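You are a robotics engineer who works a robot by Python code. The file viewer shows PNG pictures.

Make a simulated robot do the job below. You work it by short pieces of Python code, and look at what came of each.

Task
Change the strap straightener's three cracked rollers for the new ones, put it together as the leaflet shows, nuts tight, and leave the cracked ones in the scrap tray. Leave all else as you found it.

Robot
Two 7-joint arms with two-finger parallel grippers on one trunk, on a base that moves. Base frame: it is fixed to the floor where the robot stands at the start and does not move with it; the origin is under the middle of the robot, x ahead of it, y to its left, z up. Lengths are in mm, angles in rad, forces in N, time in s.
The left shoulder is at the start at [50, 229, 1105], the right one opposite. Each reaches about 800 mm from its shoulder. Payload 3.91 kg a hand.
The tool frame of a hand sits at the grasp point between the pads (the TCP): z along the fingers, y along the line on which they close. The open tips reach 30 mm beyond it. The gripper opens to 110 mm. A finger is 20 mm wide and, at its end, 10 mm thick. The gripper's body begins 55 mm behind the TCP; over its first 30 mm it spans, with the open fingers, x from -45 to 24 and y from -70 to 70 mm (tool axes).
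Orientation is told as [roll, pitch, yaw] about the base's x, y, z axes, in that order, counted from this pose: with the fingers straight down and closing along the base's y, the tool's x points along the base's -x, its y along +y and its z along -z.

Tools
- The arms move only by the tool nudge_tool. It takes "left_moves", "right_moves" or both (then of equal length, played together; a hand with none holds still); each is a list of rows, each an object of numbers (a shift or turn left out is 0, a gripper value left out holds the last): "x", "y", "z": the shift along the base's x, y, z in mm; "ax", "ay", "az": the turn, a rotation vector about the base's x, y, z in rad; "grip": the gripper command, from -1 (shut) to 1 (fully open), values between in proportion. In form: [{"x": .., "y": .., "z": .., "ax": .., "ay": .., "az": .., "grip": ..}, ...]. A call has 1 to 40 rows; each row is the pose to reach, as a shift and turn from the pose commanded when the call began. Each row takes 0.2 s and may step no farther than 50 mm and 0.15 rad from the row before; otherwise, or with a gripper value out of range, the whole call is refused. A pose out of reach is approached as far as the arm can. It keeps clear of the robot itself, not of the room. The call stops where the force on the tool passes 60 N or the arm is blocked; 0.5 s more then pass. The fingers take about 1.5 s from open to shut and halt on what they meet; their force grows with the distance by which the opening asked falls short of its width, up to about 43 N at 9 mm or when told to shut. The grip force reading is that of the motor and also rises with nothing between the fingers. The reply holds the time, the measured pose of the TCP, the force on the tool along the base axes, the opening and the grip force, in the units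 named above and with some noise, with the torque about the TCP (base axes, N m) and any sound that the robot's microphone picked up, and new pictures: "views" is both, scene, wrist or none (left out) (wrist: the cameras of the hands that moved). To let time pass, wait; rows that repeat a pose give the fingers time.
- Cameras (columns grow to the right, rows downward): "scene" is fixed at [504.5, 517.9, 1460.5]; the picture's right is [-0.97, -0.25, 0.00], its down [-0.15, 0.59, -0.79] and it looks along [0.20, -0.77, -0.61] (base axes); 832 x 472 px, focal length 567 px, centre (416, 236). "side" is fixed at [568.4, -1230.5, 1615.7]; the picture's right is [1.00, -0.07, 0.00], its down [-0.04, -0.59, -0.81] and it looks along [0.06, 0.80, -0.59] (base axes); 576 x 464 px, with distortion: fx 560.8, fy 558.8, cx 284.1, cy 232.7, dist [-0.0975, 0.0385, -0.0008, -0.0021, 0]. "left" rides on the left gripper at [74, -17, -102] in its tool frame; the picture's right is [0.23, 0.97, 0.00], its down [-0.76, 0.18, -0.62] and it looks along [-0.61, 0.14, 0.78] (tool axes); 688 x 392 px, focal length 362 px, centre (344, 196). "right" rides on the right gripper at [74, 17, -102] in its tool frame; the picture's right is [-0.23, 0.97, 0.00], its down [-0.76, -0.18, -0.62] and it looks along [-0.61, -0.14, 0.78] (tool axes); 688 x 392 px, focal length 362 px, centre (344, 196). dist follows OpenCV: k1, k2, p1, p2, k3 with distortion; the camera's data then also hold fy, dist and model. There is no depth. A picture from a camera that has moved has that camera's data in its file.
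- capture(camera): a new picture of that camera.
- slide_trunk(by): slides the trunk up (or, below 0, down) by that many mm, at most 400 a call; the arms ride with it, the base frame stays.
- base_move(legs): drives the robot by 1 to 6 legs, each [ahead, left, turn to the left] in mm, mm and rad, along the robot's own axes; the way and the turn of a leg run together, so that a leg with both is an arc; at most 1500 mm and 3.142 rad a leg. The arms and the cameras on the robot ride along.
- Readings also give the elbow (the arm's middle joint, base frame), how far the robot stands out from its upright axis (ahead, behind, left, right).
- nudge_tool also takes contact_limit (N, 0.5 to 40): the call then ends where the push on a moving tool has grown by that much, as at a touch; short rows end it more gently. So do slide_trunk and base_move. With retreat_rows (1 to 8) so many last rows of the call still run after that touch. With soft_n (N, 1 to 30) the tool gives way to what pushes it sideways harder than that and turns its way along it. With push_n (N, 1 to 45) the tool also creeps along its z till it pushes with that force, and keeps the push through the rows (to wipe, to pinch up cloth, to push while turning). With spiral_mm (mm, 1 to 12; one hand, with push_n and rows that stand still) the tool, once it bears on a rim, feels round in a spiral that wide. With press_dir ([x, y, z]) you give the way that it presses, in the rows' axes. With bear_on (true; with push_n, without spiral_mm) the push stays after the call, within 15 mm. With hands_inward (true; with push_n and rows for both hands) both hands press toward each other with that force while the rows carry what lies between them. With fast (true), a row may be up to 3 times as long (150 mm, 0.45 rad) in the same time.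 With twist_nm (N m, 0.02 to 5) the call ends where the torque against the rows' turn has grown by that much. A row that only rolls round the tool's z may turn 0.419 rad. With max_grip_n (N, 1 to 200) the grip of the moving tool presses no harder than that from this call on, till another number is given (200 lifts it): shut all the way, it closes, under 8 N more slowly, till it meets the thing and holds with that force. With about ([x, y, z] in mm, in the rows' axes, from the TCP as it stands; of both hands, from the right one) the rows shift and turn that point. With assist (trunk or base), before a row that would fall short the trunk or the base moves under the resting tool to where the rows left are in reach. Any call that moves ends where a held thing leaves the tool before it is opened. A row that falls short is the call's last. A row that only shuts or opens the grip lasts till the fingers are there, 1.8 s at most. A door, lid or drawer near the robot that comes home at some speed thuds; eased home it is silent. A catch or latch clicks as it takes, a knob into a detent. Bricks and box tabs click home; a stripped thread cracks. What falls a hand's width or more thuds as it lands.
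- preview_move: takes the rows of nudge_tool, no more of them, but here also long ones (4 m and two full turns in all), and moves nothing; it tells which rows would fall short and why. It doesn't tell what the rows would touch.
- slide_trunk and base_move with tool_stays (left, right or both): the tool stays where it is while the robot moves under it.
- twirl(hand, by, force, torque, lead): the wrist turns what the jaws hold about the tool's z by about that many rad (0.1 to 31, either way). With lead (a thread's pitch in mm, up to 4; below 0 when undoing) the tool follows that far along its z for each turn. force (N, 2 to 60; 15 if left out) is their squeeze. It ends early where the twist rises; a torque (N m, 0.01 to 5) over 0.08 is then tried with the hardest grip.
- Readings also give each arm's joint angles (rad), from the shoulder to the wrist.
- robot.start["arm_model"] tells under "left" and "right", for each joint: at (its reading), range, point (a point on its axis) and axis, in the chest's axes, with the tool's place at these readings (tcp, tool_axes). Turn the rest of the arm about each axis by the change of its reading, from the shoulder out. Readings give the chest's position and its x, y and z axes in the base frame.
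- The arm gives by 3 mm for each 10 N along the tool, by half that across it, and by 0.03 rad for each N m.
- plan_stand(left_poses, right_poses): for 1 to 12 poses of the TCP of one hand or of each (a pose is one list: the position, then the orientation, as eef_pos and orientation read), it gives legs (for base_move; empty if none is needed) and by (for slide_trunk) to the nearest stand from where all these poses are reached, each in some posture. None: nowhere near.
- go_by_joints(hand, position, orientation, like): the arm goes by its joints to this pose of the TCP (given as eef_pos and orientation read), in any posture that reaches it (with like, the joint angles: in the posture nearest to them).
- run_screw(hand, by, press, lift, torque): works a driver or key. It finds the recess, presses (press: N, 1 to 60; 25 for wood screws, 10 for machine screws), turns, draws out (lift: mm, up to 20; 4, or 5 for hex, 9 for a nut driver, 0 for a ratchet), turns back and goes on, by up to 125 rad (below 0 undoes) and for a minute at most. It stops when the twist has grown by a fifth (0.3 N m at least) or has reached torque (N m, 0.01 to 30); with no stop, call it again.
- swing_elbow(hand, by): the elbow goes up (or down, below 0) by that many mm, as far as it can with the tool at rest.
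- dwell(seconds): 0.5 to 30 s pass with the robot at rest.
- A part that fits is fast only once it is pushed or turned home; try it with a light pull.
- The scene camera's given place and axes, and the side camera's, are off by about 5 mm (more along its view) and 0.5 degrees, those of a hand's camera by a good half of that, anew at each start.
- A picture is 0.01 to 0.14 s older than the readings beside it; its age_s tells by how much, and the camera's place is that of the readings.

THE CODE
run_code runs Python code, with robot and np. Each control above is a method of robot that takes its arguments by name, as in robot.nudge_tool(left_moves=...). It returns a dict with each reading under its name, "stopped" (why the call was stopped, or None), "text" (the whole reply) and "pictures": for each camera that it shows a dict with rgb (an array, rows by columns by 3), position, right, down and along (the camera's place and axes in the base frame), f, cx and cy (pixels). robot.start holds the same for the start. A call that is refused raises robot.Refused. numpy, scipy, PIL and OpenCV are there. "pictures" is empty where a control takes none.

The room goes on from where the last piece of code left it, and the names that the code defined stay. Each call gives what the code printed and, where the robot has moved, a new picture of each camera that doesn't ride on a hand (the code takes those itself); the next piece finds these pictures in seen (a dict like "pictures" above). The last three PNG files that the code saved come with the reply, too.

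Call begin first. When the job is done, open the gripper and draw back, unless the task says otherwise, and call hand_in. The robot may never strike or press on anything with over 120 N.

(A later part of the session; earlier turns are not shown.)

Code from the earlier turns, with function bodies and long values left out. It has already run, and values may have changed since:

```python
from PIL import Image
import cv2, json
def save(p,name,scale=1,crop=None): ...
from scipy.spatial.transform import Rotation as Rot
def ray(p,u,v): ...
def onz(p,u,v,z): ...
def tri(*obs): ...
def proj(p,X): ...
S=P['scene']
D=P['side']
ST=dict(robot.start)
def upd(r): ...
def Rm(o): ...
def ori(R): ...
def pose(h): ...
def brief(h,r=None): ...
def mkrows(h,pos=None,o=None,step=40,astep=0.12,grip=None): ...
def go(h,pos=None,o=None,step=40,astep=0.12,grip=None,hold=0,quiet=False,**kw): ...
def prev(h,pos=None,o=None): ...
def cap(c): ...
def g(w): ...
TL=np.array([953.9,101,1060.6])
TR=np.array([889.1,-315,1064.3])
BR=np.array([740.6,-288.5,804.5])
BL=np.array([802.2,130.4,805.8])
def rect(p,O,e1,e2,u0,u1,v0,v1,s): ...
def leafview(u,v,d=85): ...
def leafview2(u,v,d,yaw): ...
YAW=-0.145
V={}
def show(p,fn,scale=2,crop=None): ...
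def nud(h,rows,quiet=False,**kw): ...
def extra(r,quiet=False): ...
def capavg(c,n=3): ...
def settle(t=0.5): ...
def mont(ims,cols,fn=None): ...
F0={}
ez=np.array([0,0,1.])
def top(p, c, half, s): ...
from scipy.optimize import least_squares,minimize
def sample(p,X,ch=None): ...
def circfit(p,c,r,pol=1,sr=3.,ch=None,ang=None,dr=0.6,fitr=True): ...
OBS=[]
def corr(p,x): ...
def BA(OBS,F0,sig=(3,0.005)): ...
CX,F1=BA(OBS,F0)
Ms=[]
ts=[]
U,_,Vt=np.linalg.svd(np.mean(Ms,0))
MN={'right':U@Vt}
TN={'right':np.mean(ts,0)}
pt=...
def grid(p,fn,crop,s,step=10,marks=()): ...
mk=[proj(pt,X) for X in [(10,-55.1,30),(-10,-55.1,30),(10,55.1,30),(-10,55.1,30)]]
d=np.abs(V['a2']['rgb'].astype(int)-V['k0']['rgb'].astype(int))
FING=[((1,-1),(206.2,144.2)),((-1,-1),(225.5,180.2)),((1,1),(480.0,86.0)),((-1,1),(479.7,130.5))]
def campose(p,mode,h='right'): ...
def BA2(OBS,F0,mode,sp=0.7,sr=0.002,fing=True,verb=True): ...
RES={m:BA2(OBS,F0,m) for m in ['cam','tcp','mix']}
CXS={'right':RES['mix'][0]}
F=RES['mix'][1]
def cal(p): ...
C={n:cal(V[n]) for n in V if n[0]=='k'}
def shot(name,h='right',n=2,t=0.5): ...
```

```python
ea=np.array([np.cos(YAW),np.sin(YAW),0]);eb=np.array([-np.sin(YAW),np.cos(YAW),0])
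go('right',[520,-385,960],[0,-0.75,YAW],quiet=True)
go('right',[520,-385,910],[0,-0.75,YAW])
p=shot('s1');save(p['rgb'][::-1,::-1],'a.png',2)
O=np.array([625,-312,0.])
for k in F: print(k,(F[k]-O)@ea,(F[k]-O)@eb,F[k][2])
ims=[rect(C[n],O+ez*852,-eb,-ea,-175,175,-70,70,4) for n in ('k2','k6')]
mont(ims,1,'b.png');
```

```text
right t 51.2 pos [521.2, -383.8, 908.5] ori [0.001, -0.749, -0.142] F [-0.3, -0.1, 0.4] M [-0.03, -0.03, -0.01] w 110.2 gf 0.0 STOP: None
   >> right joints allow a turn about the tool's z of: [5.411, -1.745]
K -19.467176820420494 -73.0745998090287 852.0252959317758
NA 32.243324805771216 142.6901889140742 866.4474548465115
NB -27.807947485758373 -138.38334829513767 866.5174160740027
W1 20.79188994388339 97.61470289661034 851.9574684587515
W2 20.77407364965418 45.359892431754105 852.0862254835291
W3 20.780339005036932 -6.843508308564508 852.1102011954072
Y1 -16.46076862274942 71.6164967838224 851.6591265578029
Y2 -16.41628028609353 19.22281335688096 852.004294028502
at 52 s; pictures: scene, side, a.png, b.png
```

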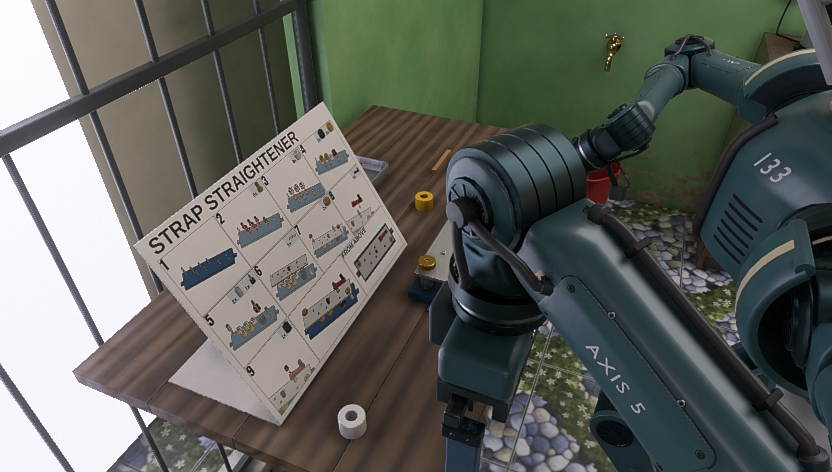

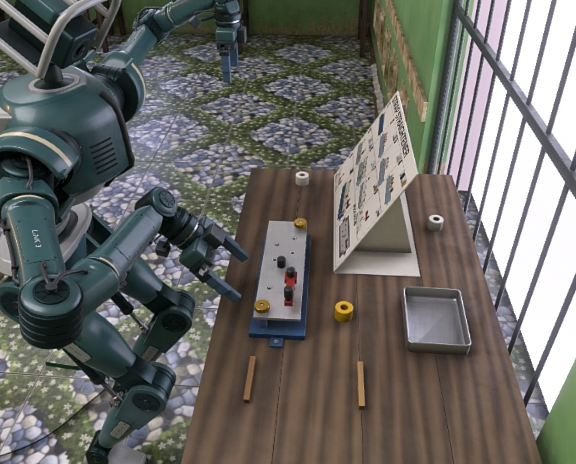

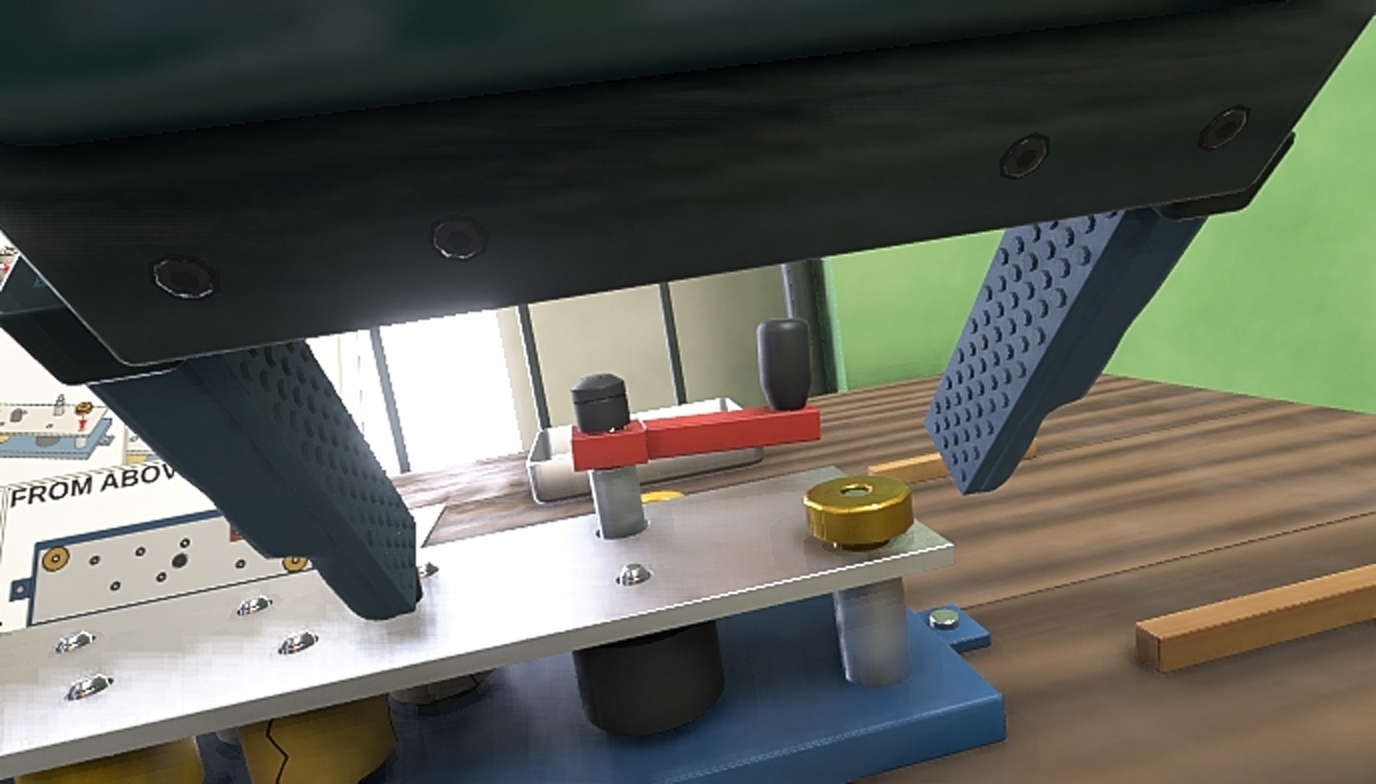

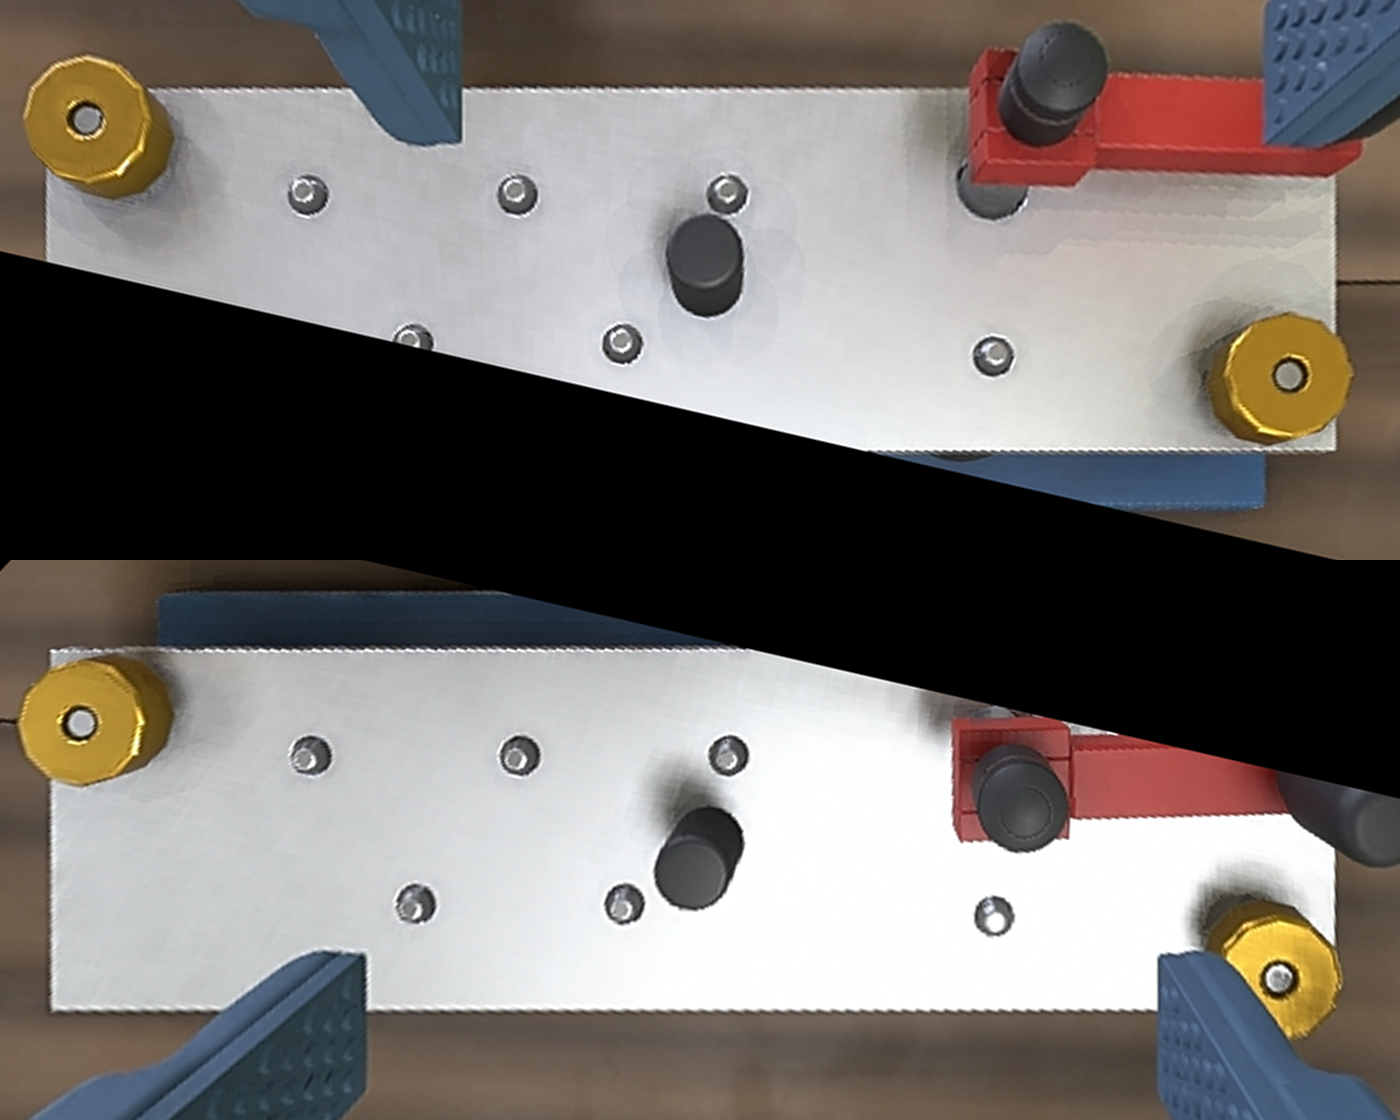

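```python
def L(a,b,z): return O+ea*a+eb*b+ez*z
def loc(X): X=np.array(X,float);return np.array([(X-O)@ea,(X-O)@eb,X[2]])
def axes(im,u0,v0,s,su,sv,step=10):
    im=im.copy();h,w=im.shape[:2]
    for t in range(-1300,1300,step):
        x=int(round((t-u0)*su*s))
        if 0<=x<w: cv2.line(im,(x,0),(x,7),(0,255,0),1);cv2.putText(im,str(t),(x-10,18),0,0.35,(0,255,0),1)
        y=int(round((t-v0)*sv*s))
        if 0<=y<h: cv2.line(im,(0,y),(7,y),(0,255,0),1);cv2.putText(im,str(t),(9,y+4),0,0.35,(0,255,0),1)
    return im
def front(p,a,b0,b1,z0,z1,s):  # b0>b1
    return axes(rect(p,L(a,b0,z1),-eb,-ez,0,b0-b1,0,z1-z0,s),b0,z1,s,-1,-1)
def topl(p,z,a0,a1,b0,b1,s): # a0>a1,b0>b1
    return axes(rect(p,L(a0,b0,z),-eb,-ea,0,b0-b1,0,a0-a1,s),b0,a0,s,-1,-1)
Image.fromarray(front(C['s1'],22.5,-40,-170,840,930,9)).save('a.png')
Image.fromarray(front(C['s1'],-27.8,-40,-190,785,880,8)).save('b.png')
mont([topl(C[n],886,45,-5,-50,-160,6) for n in ('k0','k1','k2','k3','k4','k5','k6','k8')],2,'c.png');
```

```text
at 52 s; pictures: a.png, b.png, c.png
```

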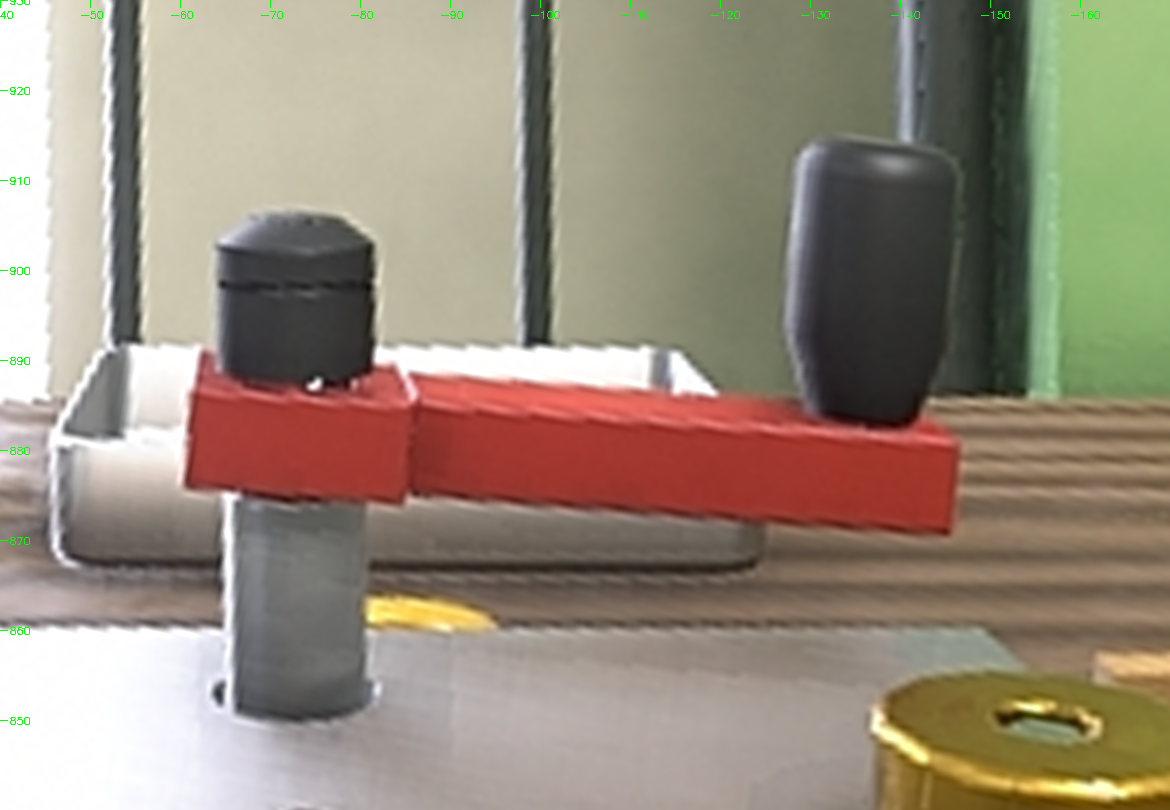

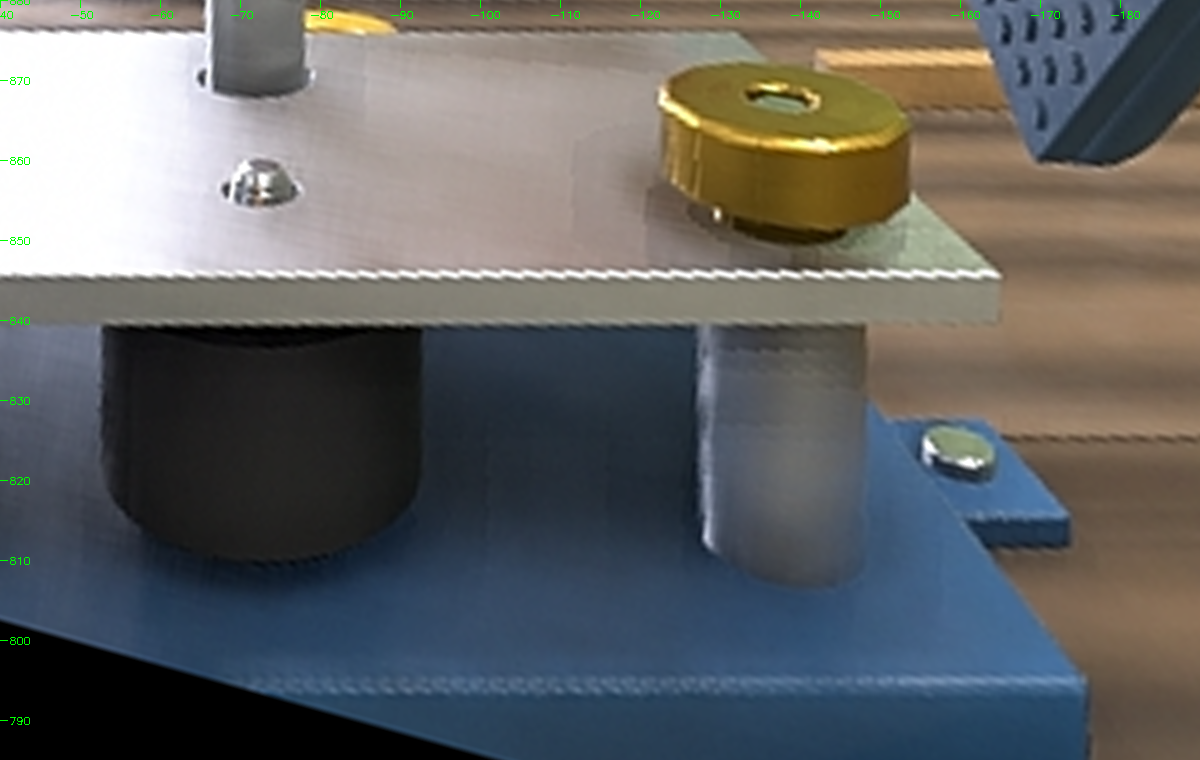

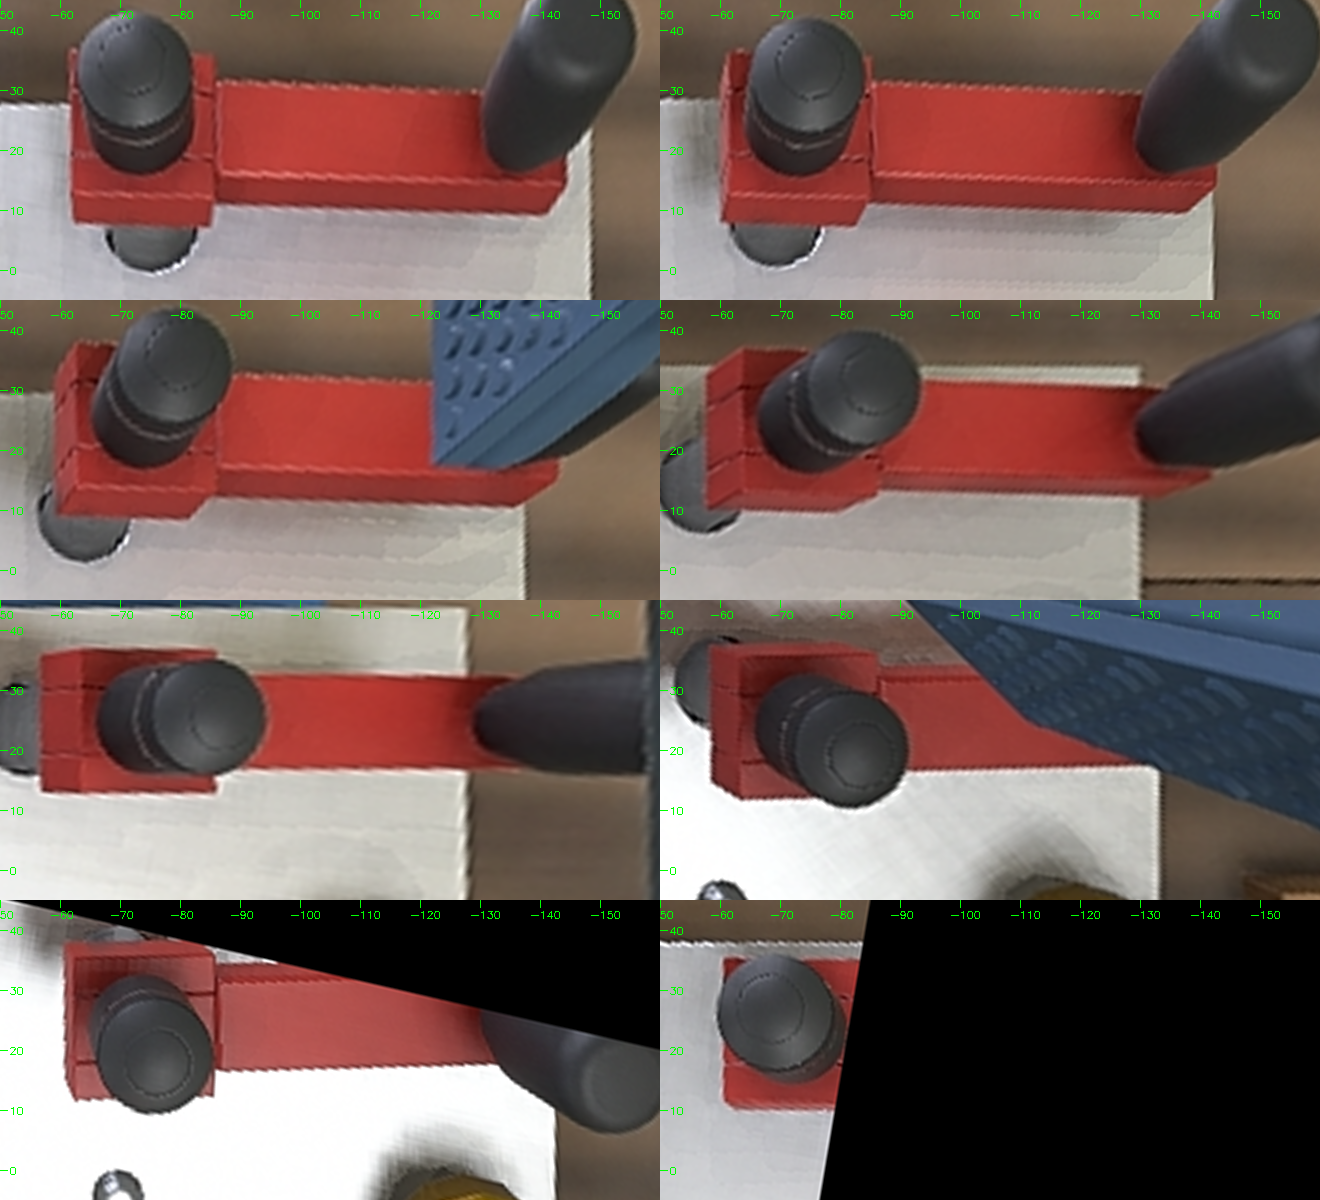

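```python
ob=[(C[n],*proj(C[n],L(a,b,886))) for n,a,b in [('k0',34.5,-72),('k4',25.5,-86),('k6',18,-76.5),('k8',27,-68.5),('k2',36,-80.5),('k1',34.3,-75.5)]]
X,e=tri(*ob);print('cap top',X,loc(X),e)
def plane(p,a,b):
    o,d1=ray(p,*a);_,d2=ray(p,*b);n=np.cross(d1,d2);return o,n/np.linalg.norm(n)
o1,n1=plane(S,(0,141),(290,6))
for uv in [(470,22),(520,100),(572,176)]:
    o,d=ray(D,*uv);X=o+d*((o1-o)@n1)/(d@n1);print('rail',X,loc(X))
for k,b,z in [('wh2',(436,218),828),('tray1',(404,287),830),('tray2',(460,289),830),('tray3',(471,346),830),('tray4',(407,343),830),('tabL',(251,168),800),('tabLb',(451,175),800),('tabnear',(188,440),800),('tabfar',(531,410),800),('lfoot',(420,276),800),('wall',(385,175),0),('wall',(378,60),0)]:
    print(k,loc(onz(D,*b,z)))
for X in (TL,TR,BR,BL,[708.5,106,828],[740,-422,827],[735,-652,808],[539,-622,808]): print(loc(X))
print(loc([148.9,-120.8,0]))
go('right',[520,-385,1000],[0,-0.5,YAW],quiet=True)
go('right',[520,-400,1080],[0,0,YAW],quiet=True)
```

```text
cap top [ 638.165 -387.866  904.936] [ 23.989 -73.168 904.936] [0.64, 0.79, 0.55, 1.1, 1.11, 0.32]
rail [1358.97   679.256 1083.972] [ 583.038 1086.907 1083.972]
rail [1232.235  -17.734 1091.305] [ 558.344  378.919 1091.305]
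rail [1183.732 -371.572 1087.834] [ 561.477   21.786 1087.834]
wh2 [373.718 242.26  828.   ]
tray1 [266.934 -24.285 830.   ]
tray2 [385.259 -23.314 830.   ]
tray3 [ 377.695 -184.53   830.   ]
tray4 [ 257.06  -183.553  830.   ]
tabL [-120.222  505.604  800.   ]
tabLb [461.603 508.845 800.   ]
tabnear [-118.369 -397.989  800.   ]
tabfar [ 467.87  -303.551  800.   ]
lfoot [314.008  49.361 800.   ]
wall [ 457.218 1876.91     0.   ]
wall [ 551.942 3847.27     0.   ]
[ 265.773  456.189 1060.6  ]
[ 261.762   35.192 1064.3  ]
[110.991  39.957 804.5  ]
[111.417 463.361 805.8  ]
[ 22.226 425.679 828.   ]
[129.687 -92.229 827.   ]
[ 157.973 -320.538  808.   ]
[ -40.305 -319.173  808.   ]
[-498.731  120.401    0.   ]
at 54 s; pictures: scene, side
```

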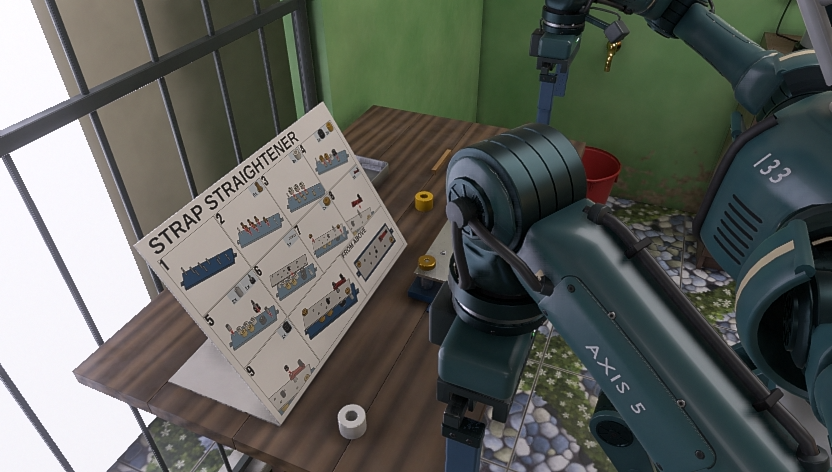

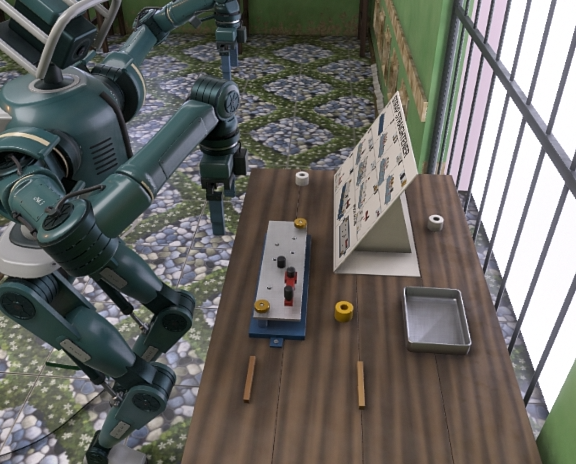

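```python
def rel(a,l,z):
    x,y,h=ST['robot x, y, heading'];return np.array([x+a*np.cos(h)-l*np.sin(h),y+a*np.sin(h)+l*np.cos(h),z])
def base(legs,**kw):
    r=upd(robot.base_move(legs=legs,**kw));x,y,h=ST['robot x, y, heading'];print('base',ST['robot x, y, heading'],'local',loc([x,y,0])[:2],h-YAW,'out',ST['stands out'],'STOP',r['stopped']);extra(r,True);return r
go('right',rel(380,-300,1110),[0,0,YAW],quiet=True)
go('left',rel(410,20,1100),[0,0,YAW],quiet=True)
print(ST['stands out'],ST['left_elbow'],ST['right_elbow'])
base([[-30,500,0]])
save(cap('left')['rgb'][::-1,::-1],'a.png',1.5)
```

```text
[449.0, 295.0, 361.0, 563.0] [466.8, 128.9, 1311.0] [262.8, -642.5, 1176.1]
base [190.5, 359.9, -0.149] local [-527.025  602.067] -0.0040000000000000036 out [449.0, 295.0, 361.0, 564.0] STOP None
at 63 s; pictures: scene, side, a.png
```

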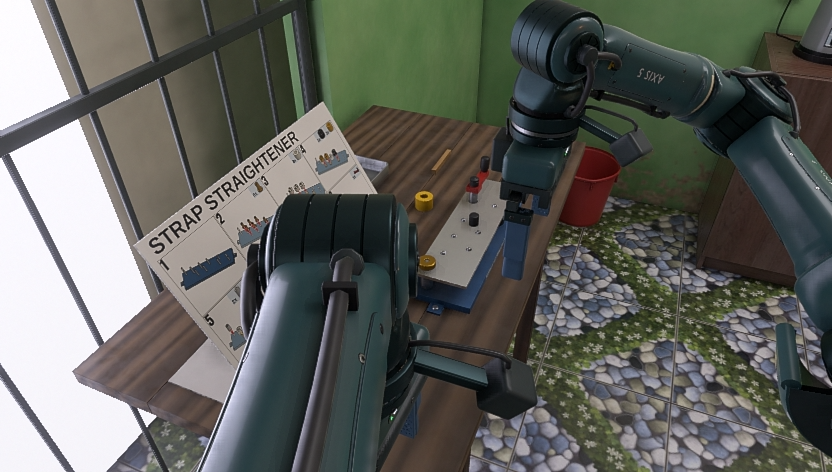

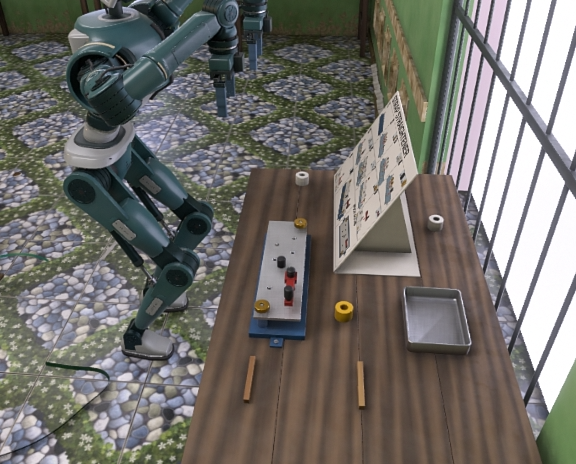

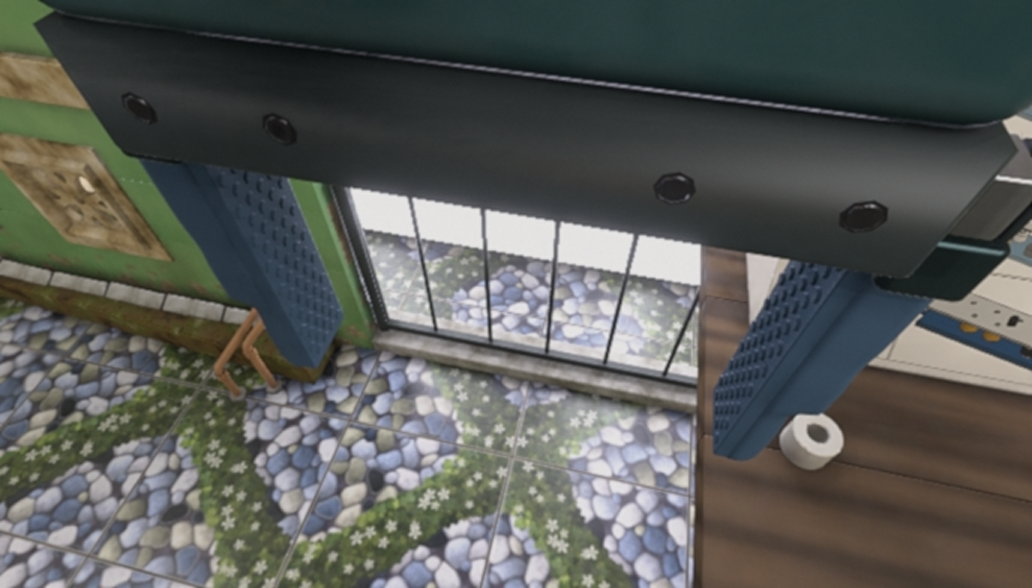

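```python
p=cap('left')
for n,(x,y),z in [('pipe',(238,395),0),('pipe2',(272,388),0),('ledge',(318,380),0),('ledge2',(10,300),0),('sill',(378,350),0),('sill2',(695,412),0),('rollertop',(818,433),828),('tableend',(697,500),800),('tableend',(700,260),800)]:
    print(n,loc(onz(p,687-x/1.5,391-y/1.5,z)))
```

```text
pipe [ 270.341 1414.831    0.   ]
pipe2 [ 306.86  1342.801    0.   ]
ledge [ 353.458 1241.384    0.   ]
ledge2 [ 393.473 2195.245    0.   ]
sill [ 470.899 1128.047    0.   ]
sill2 [477.758 316.02    0.   ]
rollertop [ 18.242 428.518 828.   ]
tableend [-40.439 507.271 800.   ]
tableend [200.715 509.261 800.   ]
at 63 s; pictures: none, as the robot has not moved
```

```python
base([[0,340,0],[0,0,-np.pi/2+0.004]])
base([[0,350,0]])
```

```text
base [240.6, 702.2, -1.74] local [-526.91   948.014] -1.595 out [449.0, 295.0, 360.0, 564.0] STOP None
base [581.0, 643.4, -1.737] local [-181.586  939.016] -1.592 out [449.0, 295.0, 361.0, 564.0] STOP None
at 74 s; pictures: scene, side
```

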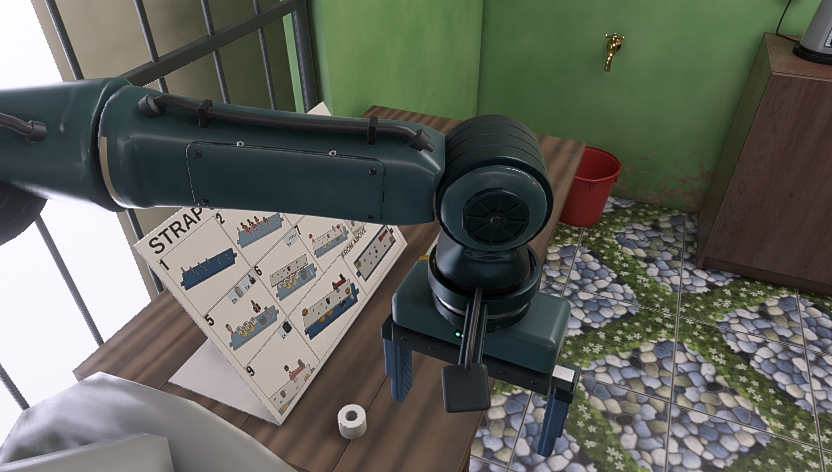

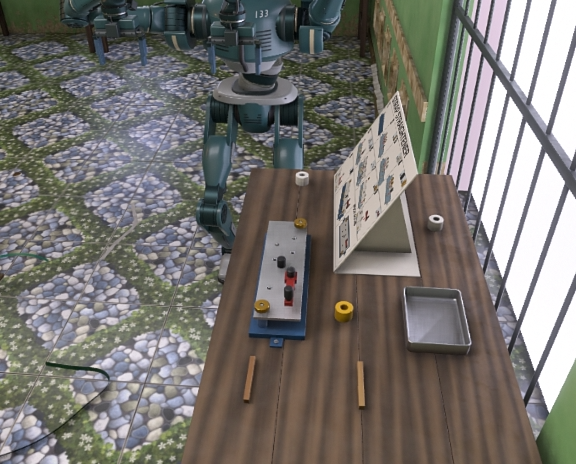

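```python
r=upd(robot.slide_trunk(by=70));extra(r,True)
base([[90,215,0.021]])
HY=YAW-np.pi/2
print(loc(ST['left_eef_pos']),loc(ST['left_elbow']),ST['chest position'])
prev('left',L(374,260,1150),[0,0,HY])
prev('left',L(374,243,840),[0,0,HY])
```

```text
base [779.9, 524.3, -1.711] local [ 32.435 849.906] -1.566 out [448.0, 295.0, 360.0, 564.0] STOP None
[  61.779  444.794 1173.3  ] [ 333.853  574.771 1378.1  ] [779.2, 522.6, 1177.1]
every row is in reach
every row is in reach
at 78 s; pictures: scene, side
```

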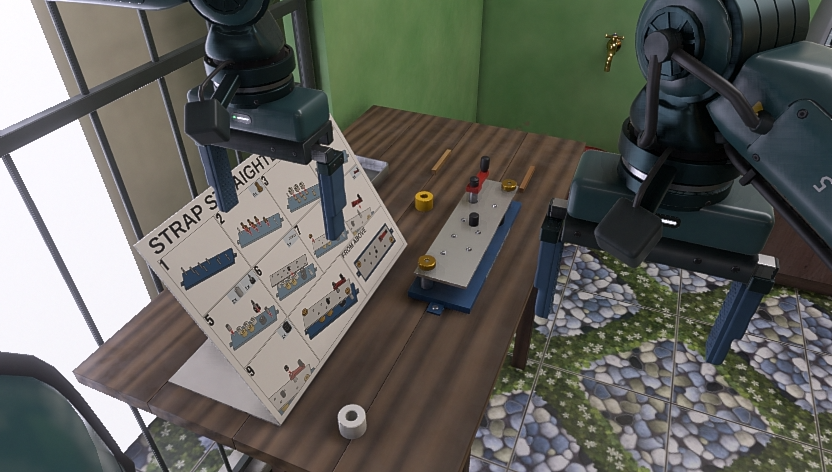

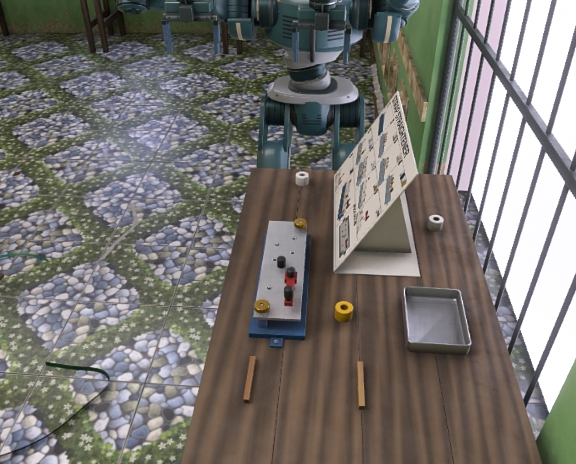

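```python
def st(h): print(h,'tcp',loc(ST[h+'_eef_pos']),'elbow',loc(ST[h+'_elbow']),'out',ST['stands out'],ST[h+'_joint angles'])
for a,b in [(130,330),(230,280),(310,270),(376,270)]:
    go('left',L(a,b,1160),[0,0,HY],quiet=True,grip=g(70));st('left')
    if loc(ST['left_elbow'])[0]>440: break
p=cap('left');save(p['rgb'][::-1,::-1],'a.png',1.5)
```

```text
left tcp [ 131.92   327.801 1160.   ] elbow [ 340.534  545.631 1336.6  ] out [569.0, 295.0, 377.0, 563.0] [2.157, 0.304, -1.974, 1.243, 2.166, -1.576, 0.815]
left tcp [ 229.179  281.165 1159.7  ] elbow [ 369.173  545.366 1322.5  ] out [614.0, 295.0, 407.0, 563.0] [2.122, 0.401, -2.04, 1.058, 2.117, -1.625, 0.543]
left tcp [ 311.007  271.689 1161.7  ] elbow [ 399.164  555.91  1313.7  ] out [624.0, 295.0, 434.0, 563.0] [2.117, 0.504, -2.075, 0.974, 2.079, -1.662, 0.361]
left tcp [ 377.261  267.822 1158.6  ] elbow [ 421.077  562.95  1301.7  ] out [628.0, 295.0, 451.0, 563.0] [2.082, 0.572, -2.068, 0.86, 2.021, -1.707, 0.208]
at 82 s; pictures: scene, side, a.png
```

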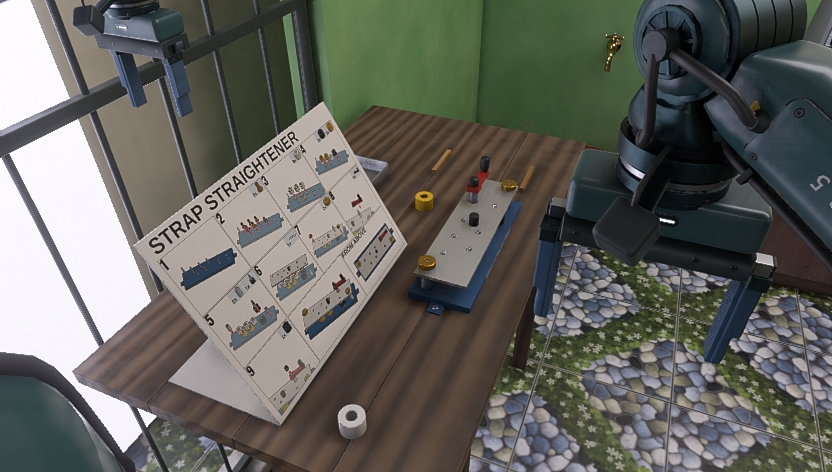

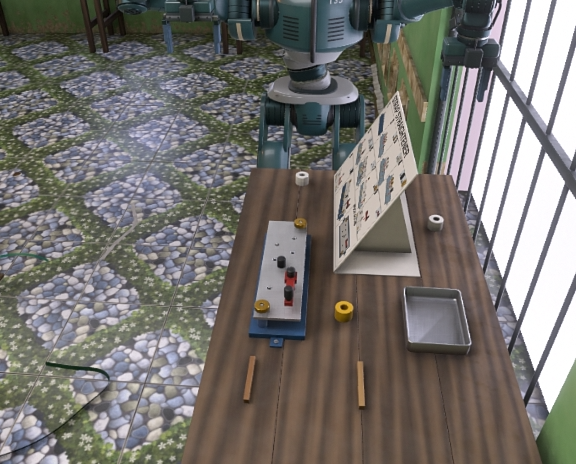

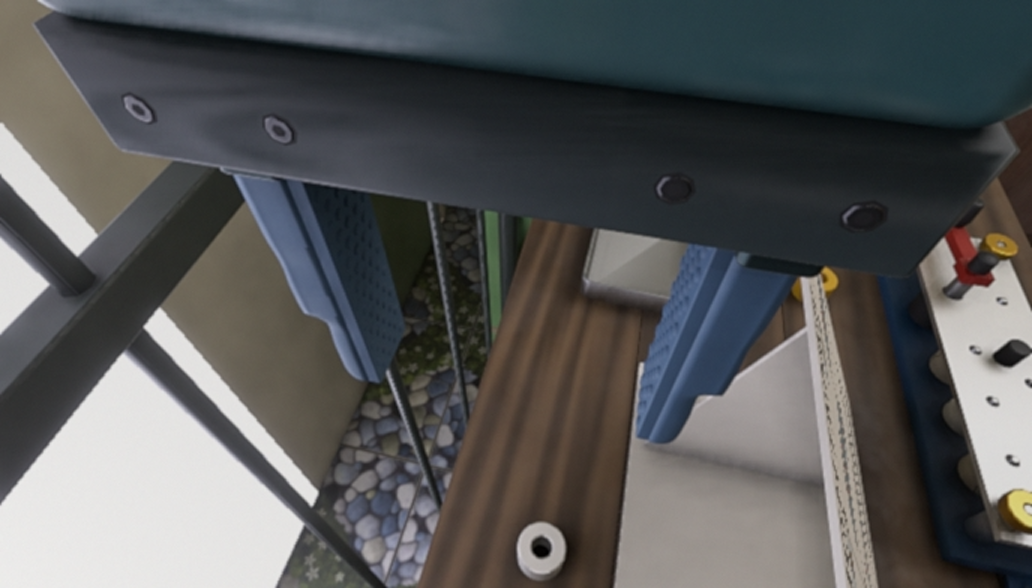

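```python
p=cap('left');print(loc(onz(p,687-541/1.5,391-546/1.5,828)),loc(onz(p,687-835/1.5,391-500/1.5,1062)))
for z in (1080,1000,930):
    go('left',L(374,245,z),[0,0,HY],quiet=True,step=25);st('left')
    if loc(ST['left_elbow'])[0]>455: break
settle();p=capavg('left',2);grid(p,'a.png',(172,0,516,200),4,20)
```

```text
[365.029 238.496 828.   ] [ 263.181  254.785 1062.   ]
left tcp [ 373.688  247.998 1079.5  ] elbow [ 416.336  545.583 1266.   ] out [648.0, 295.0, 450.0, 563.0] [1.941, 0.569, -2.075, 0.873, 1.991, -1.552, 0.211]
left tcp [373.317 244.305 999.5  ] elbow [ 423.374  538.222 1229.7  ] out [651.0, 295.0, 454.0, 563.0] [1.813, 0.583, -2.094, 0.901, 1.979, -1.407, 0.218]
left tcp [373.179 243.173 932.1  ] elbow [ 417.246  530.355 1195.8  ] out [652.0, 295.0, 450.0, 564.0] [1.684, 0.567, -2.1, 0.878, 1.955, -1.279, 0.218]
at 86 s; pictures: scene, side, a.png
```

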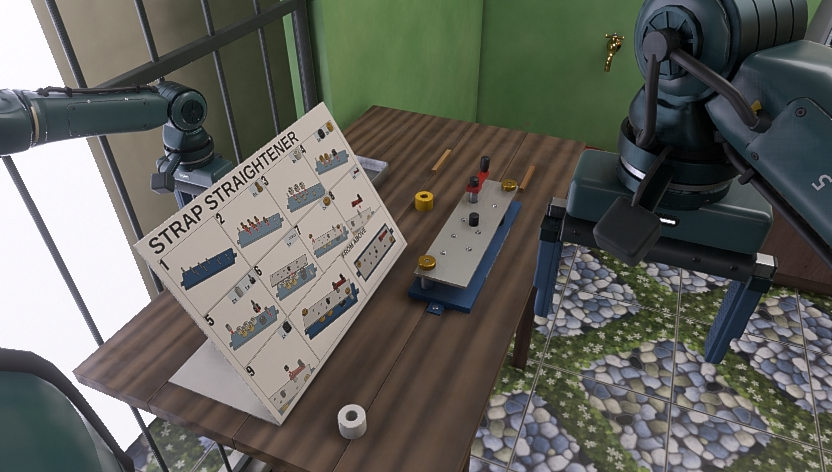

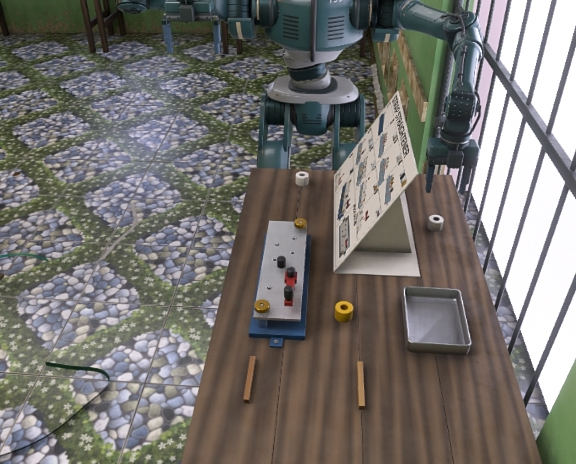

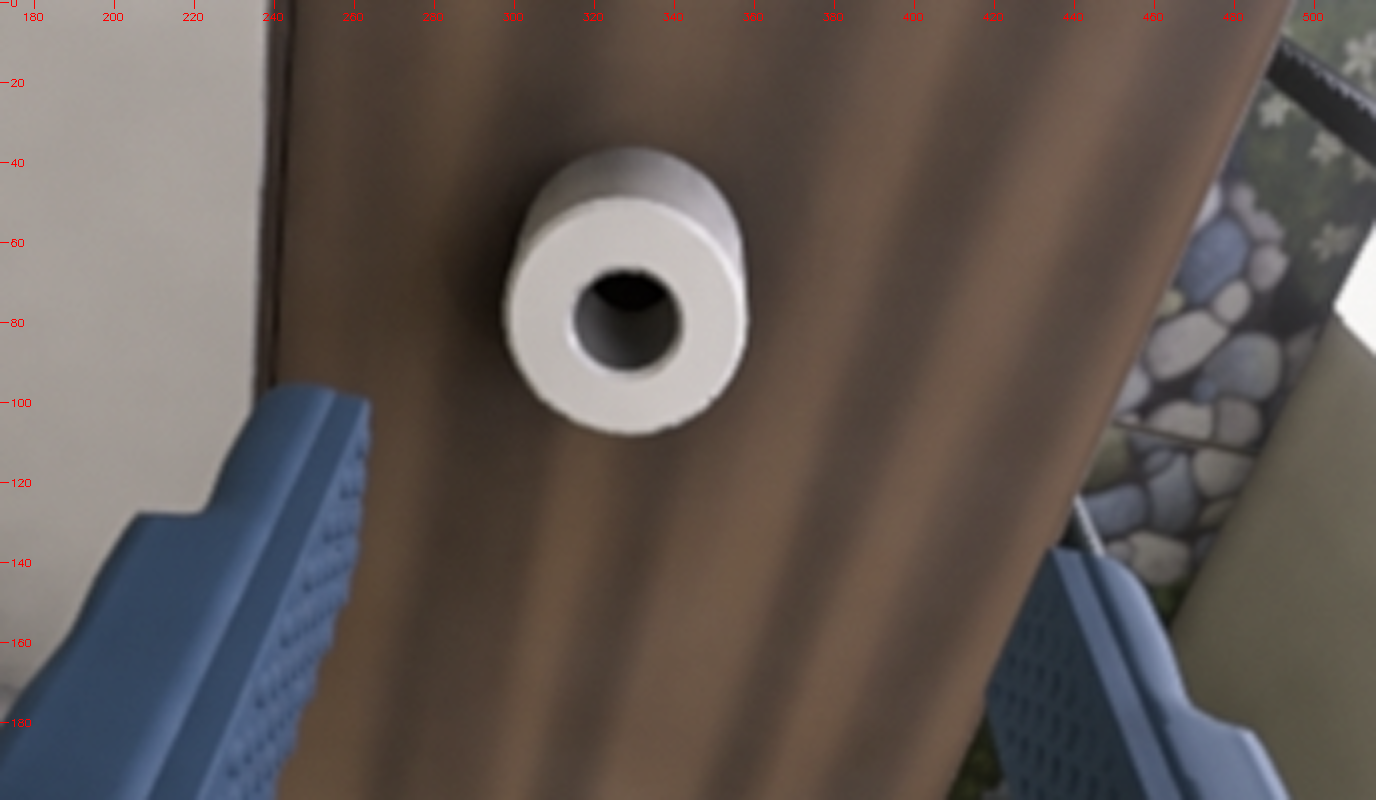

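```python
pw2=p
c0=onz(C['k0'],778/2,397/2,826)
ob=[]
for n in ('k0','k1','k2','k3'):
    c,r,s=circfit(C[n],c0,7.5,1,sr=4);print(n,loc(c),r,s);ob.append((C[n],*proj(C[n],c)))
YN,e=tri(*ob);print(YN,loc(YN),e)
mont([topl(C[n],YN[2],loc(YN)[0]+25,loc(YN)[0]-35,loc(YN)[1]+30,loc(YN)[1]-30,8) for n in ('k0','k1','k2','k3')]+[topl(C[n],800,loc(YN)[0]+35,loc(YN)[0]-25,loc(YN)[1]+30,loc(YN)[1]-30,8) for n in ('k0','k2')],3,'a.png')
c=onz(pw2,328.3,79,YN[2]);print(loc(c));c,r,s=circfit(pw2,c,18,-1);print(loc(c),r,s)
```

```text
k0 [130.611 -91.391 826.   ] 7.838084564201766 9.178427455805405
k1 [130.748 -90.207 826.   ] 7.843287456790851 9.006349273902835
k2 [132.232 -90.526 826.   ] 7.8984932213675245 9.030175199219416
k3 [131.66  -90.509 826.   ] 7.812621932036524 9.407136455516433
[ 743.084 -421.24   824.315] [132.629 -91.032 824.315] [0.64, 0.66, 0.76, 0.3]
[366.117 237.827 824.315]
[366.24  237.229 824.315] 17.787498918047525 9.003437879754497
at 86 s; pictures: a.png
```

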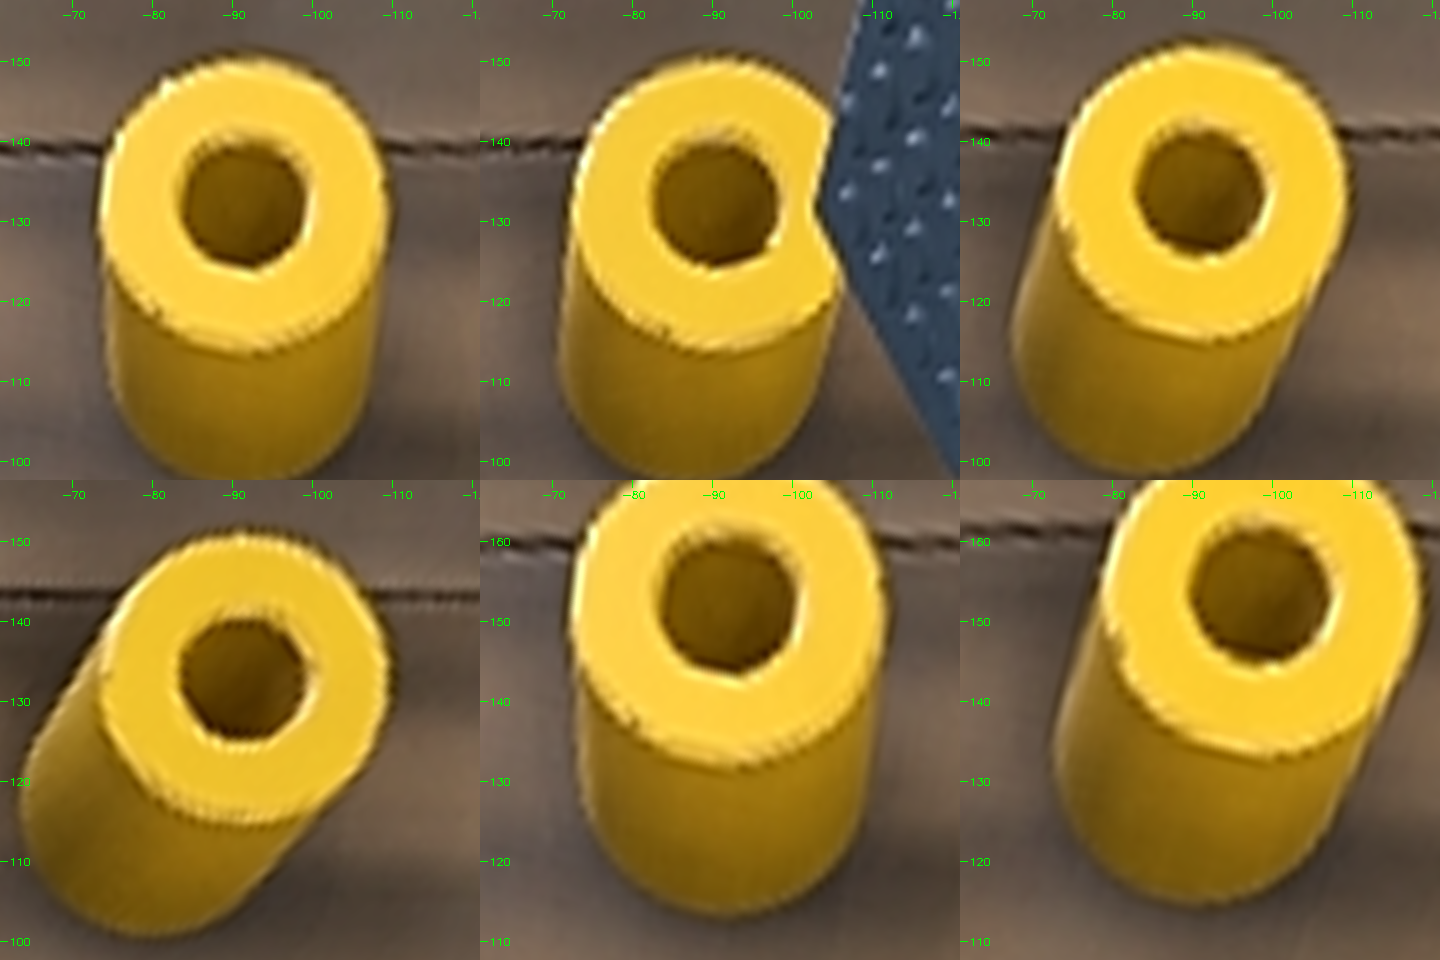

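```python
go('left',L(366.2,237.5,875),[0,0,HY],quiet=True,step=20);st('left')
settle()
go('left',L(366.2,237.5,838),[0,0,HY],step=10,contact_limit=8);st('left')
p=cap('left');save(p,'a.png',1.5)
```

```text
left tcp [364.299 238.239 871.9  ] elbow [ 398.091  518.967 1163.6  ] out [657.0, 295.0, 428.0, 563.0] [1.566, 0.489, -2.129, 0.756, 1.998, -1.194, 0.183]
left t 89.7 pos [1023.1, -132.1, 838.6] ori [-0.002, 0.002, -1.717] F [0.7, -0.3, -0.2] M [-0.03, 0.0, -0.04] w 70.0 gf 0.0 STOP: None
   >> left joints allow a turn about the tool's z of: [3.142, -2.967]
left tcp [367.928 235.535 838.6  ] elbow [ 386.322  515.126 1138.3  ] out [659.0, 295.0, 414.0, 564.0] [1.471, 0.445, -2.098, 0.641, 1.995, -1.168, 0.12]
at 90 s; pictures: scene, side, a.png
```

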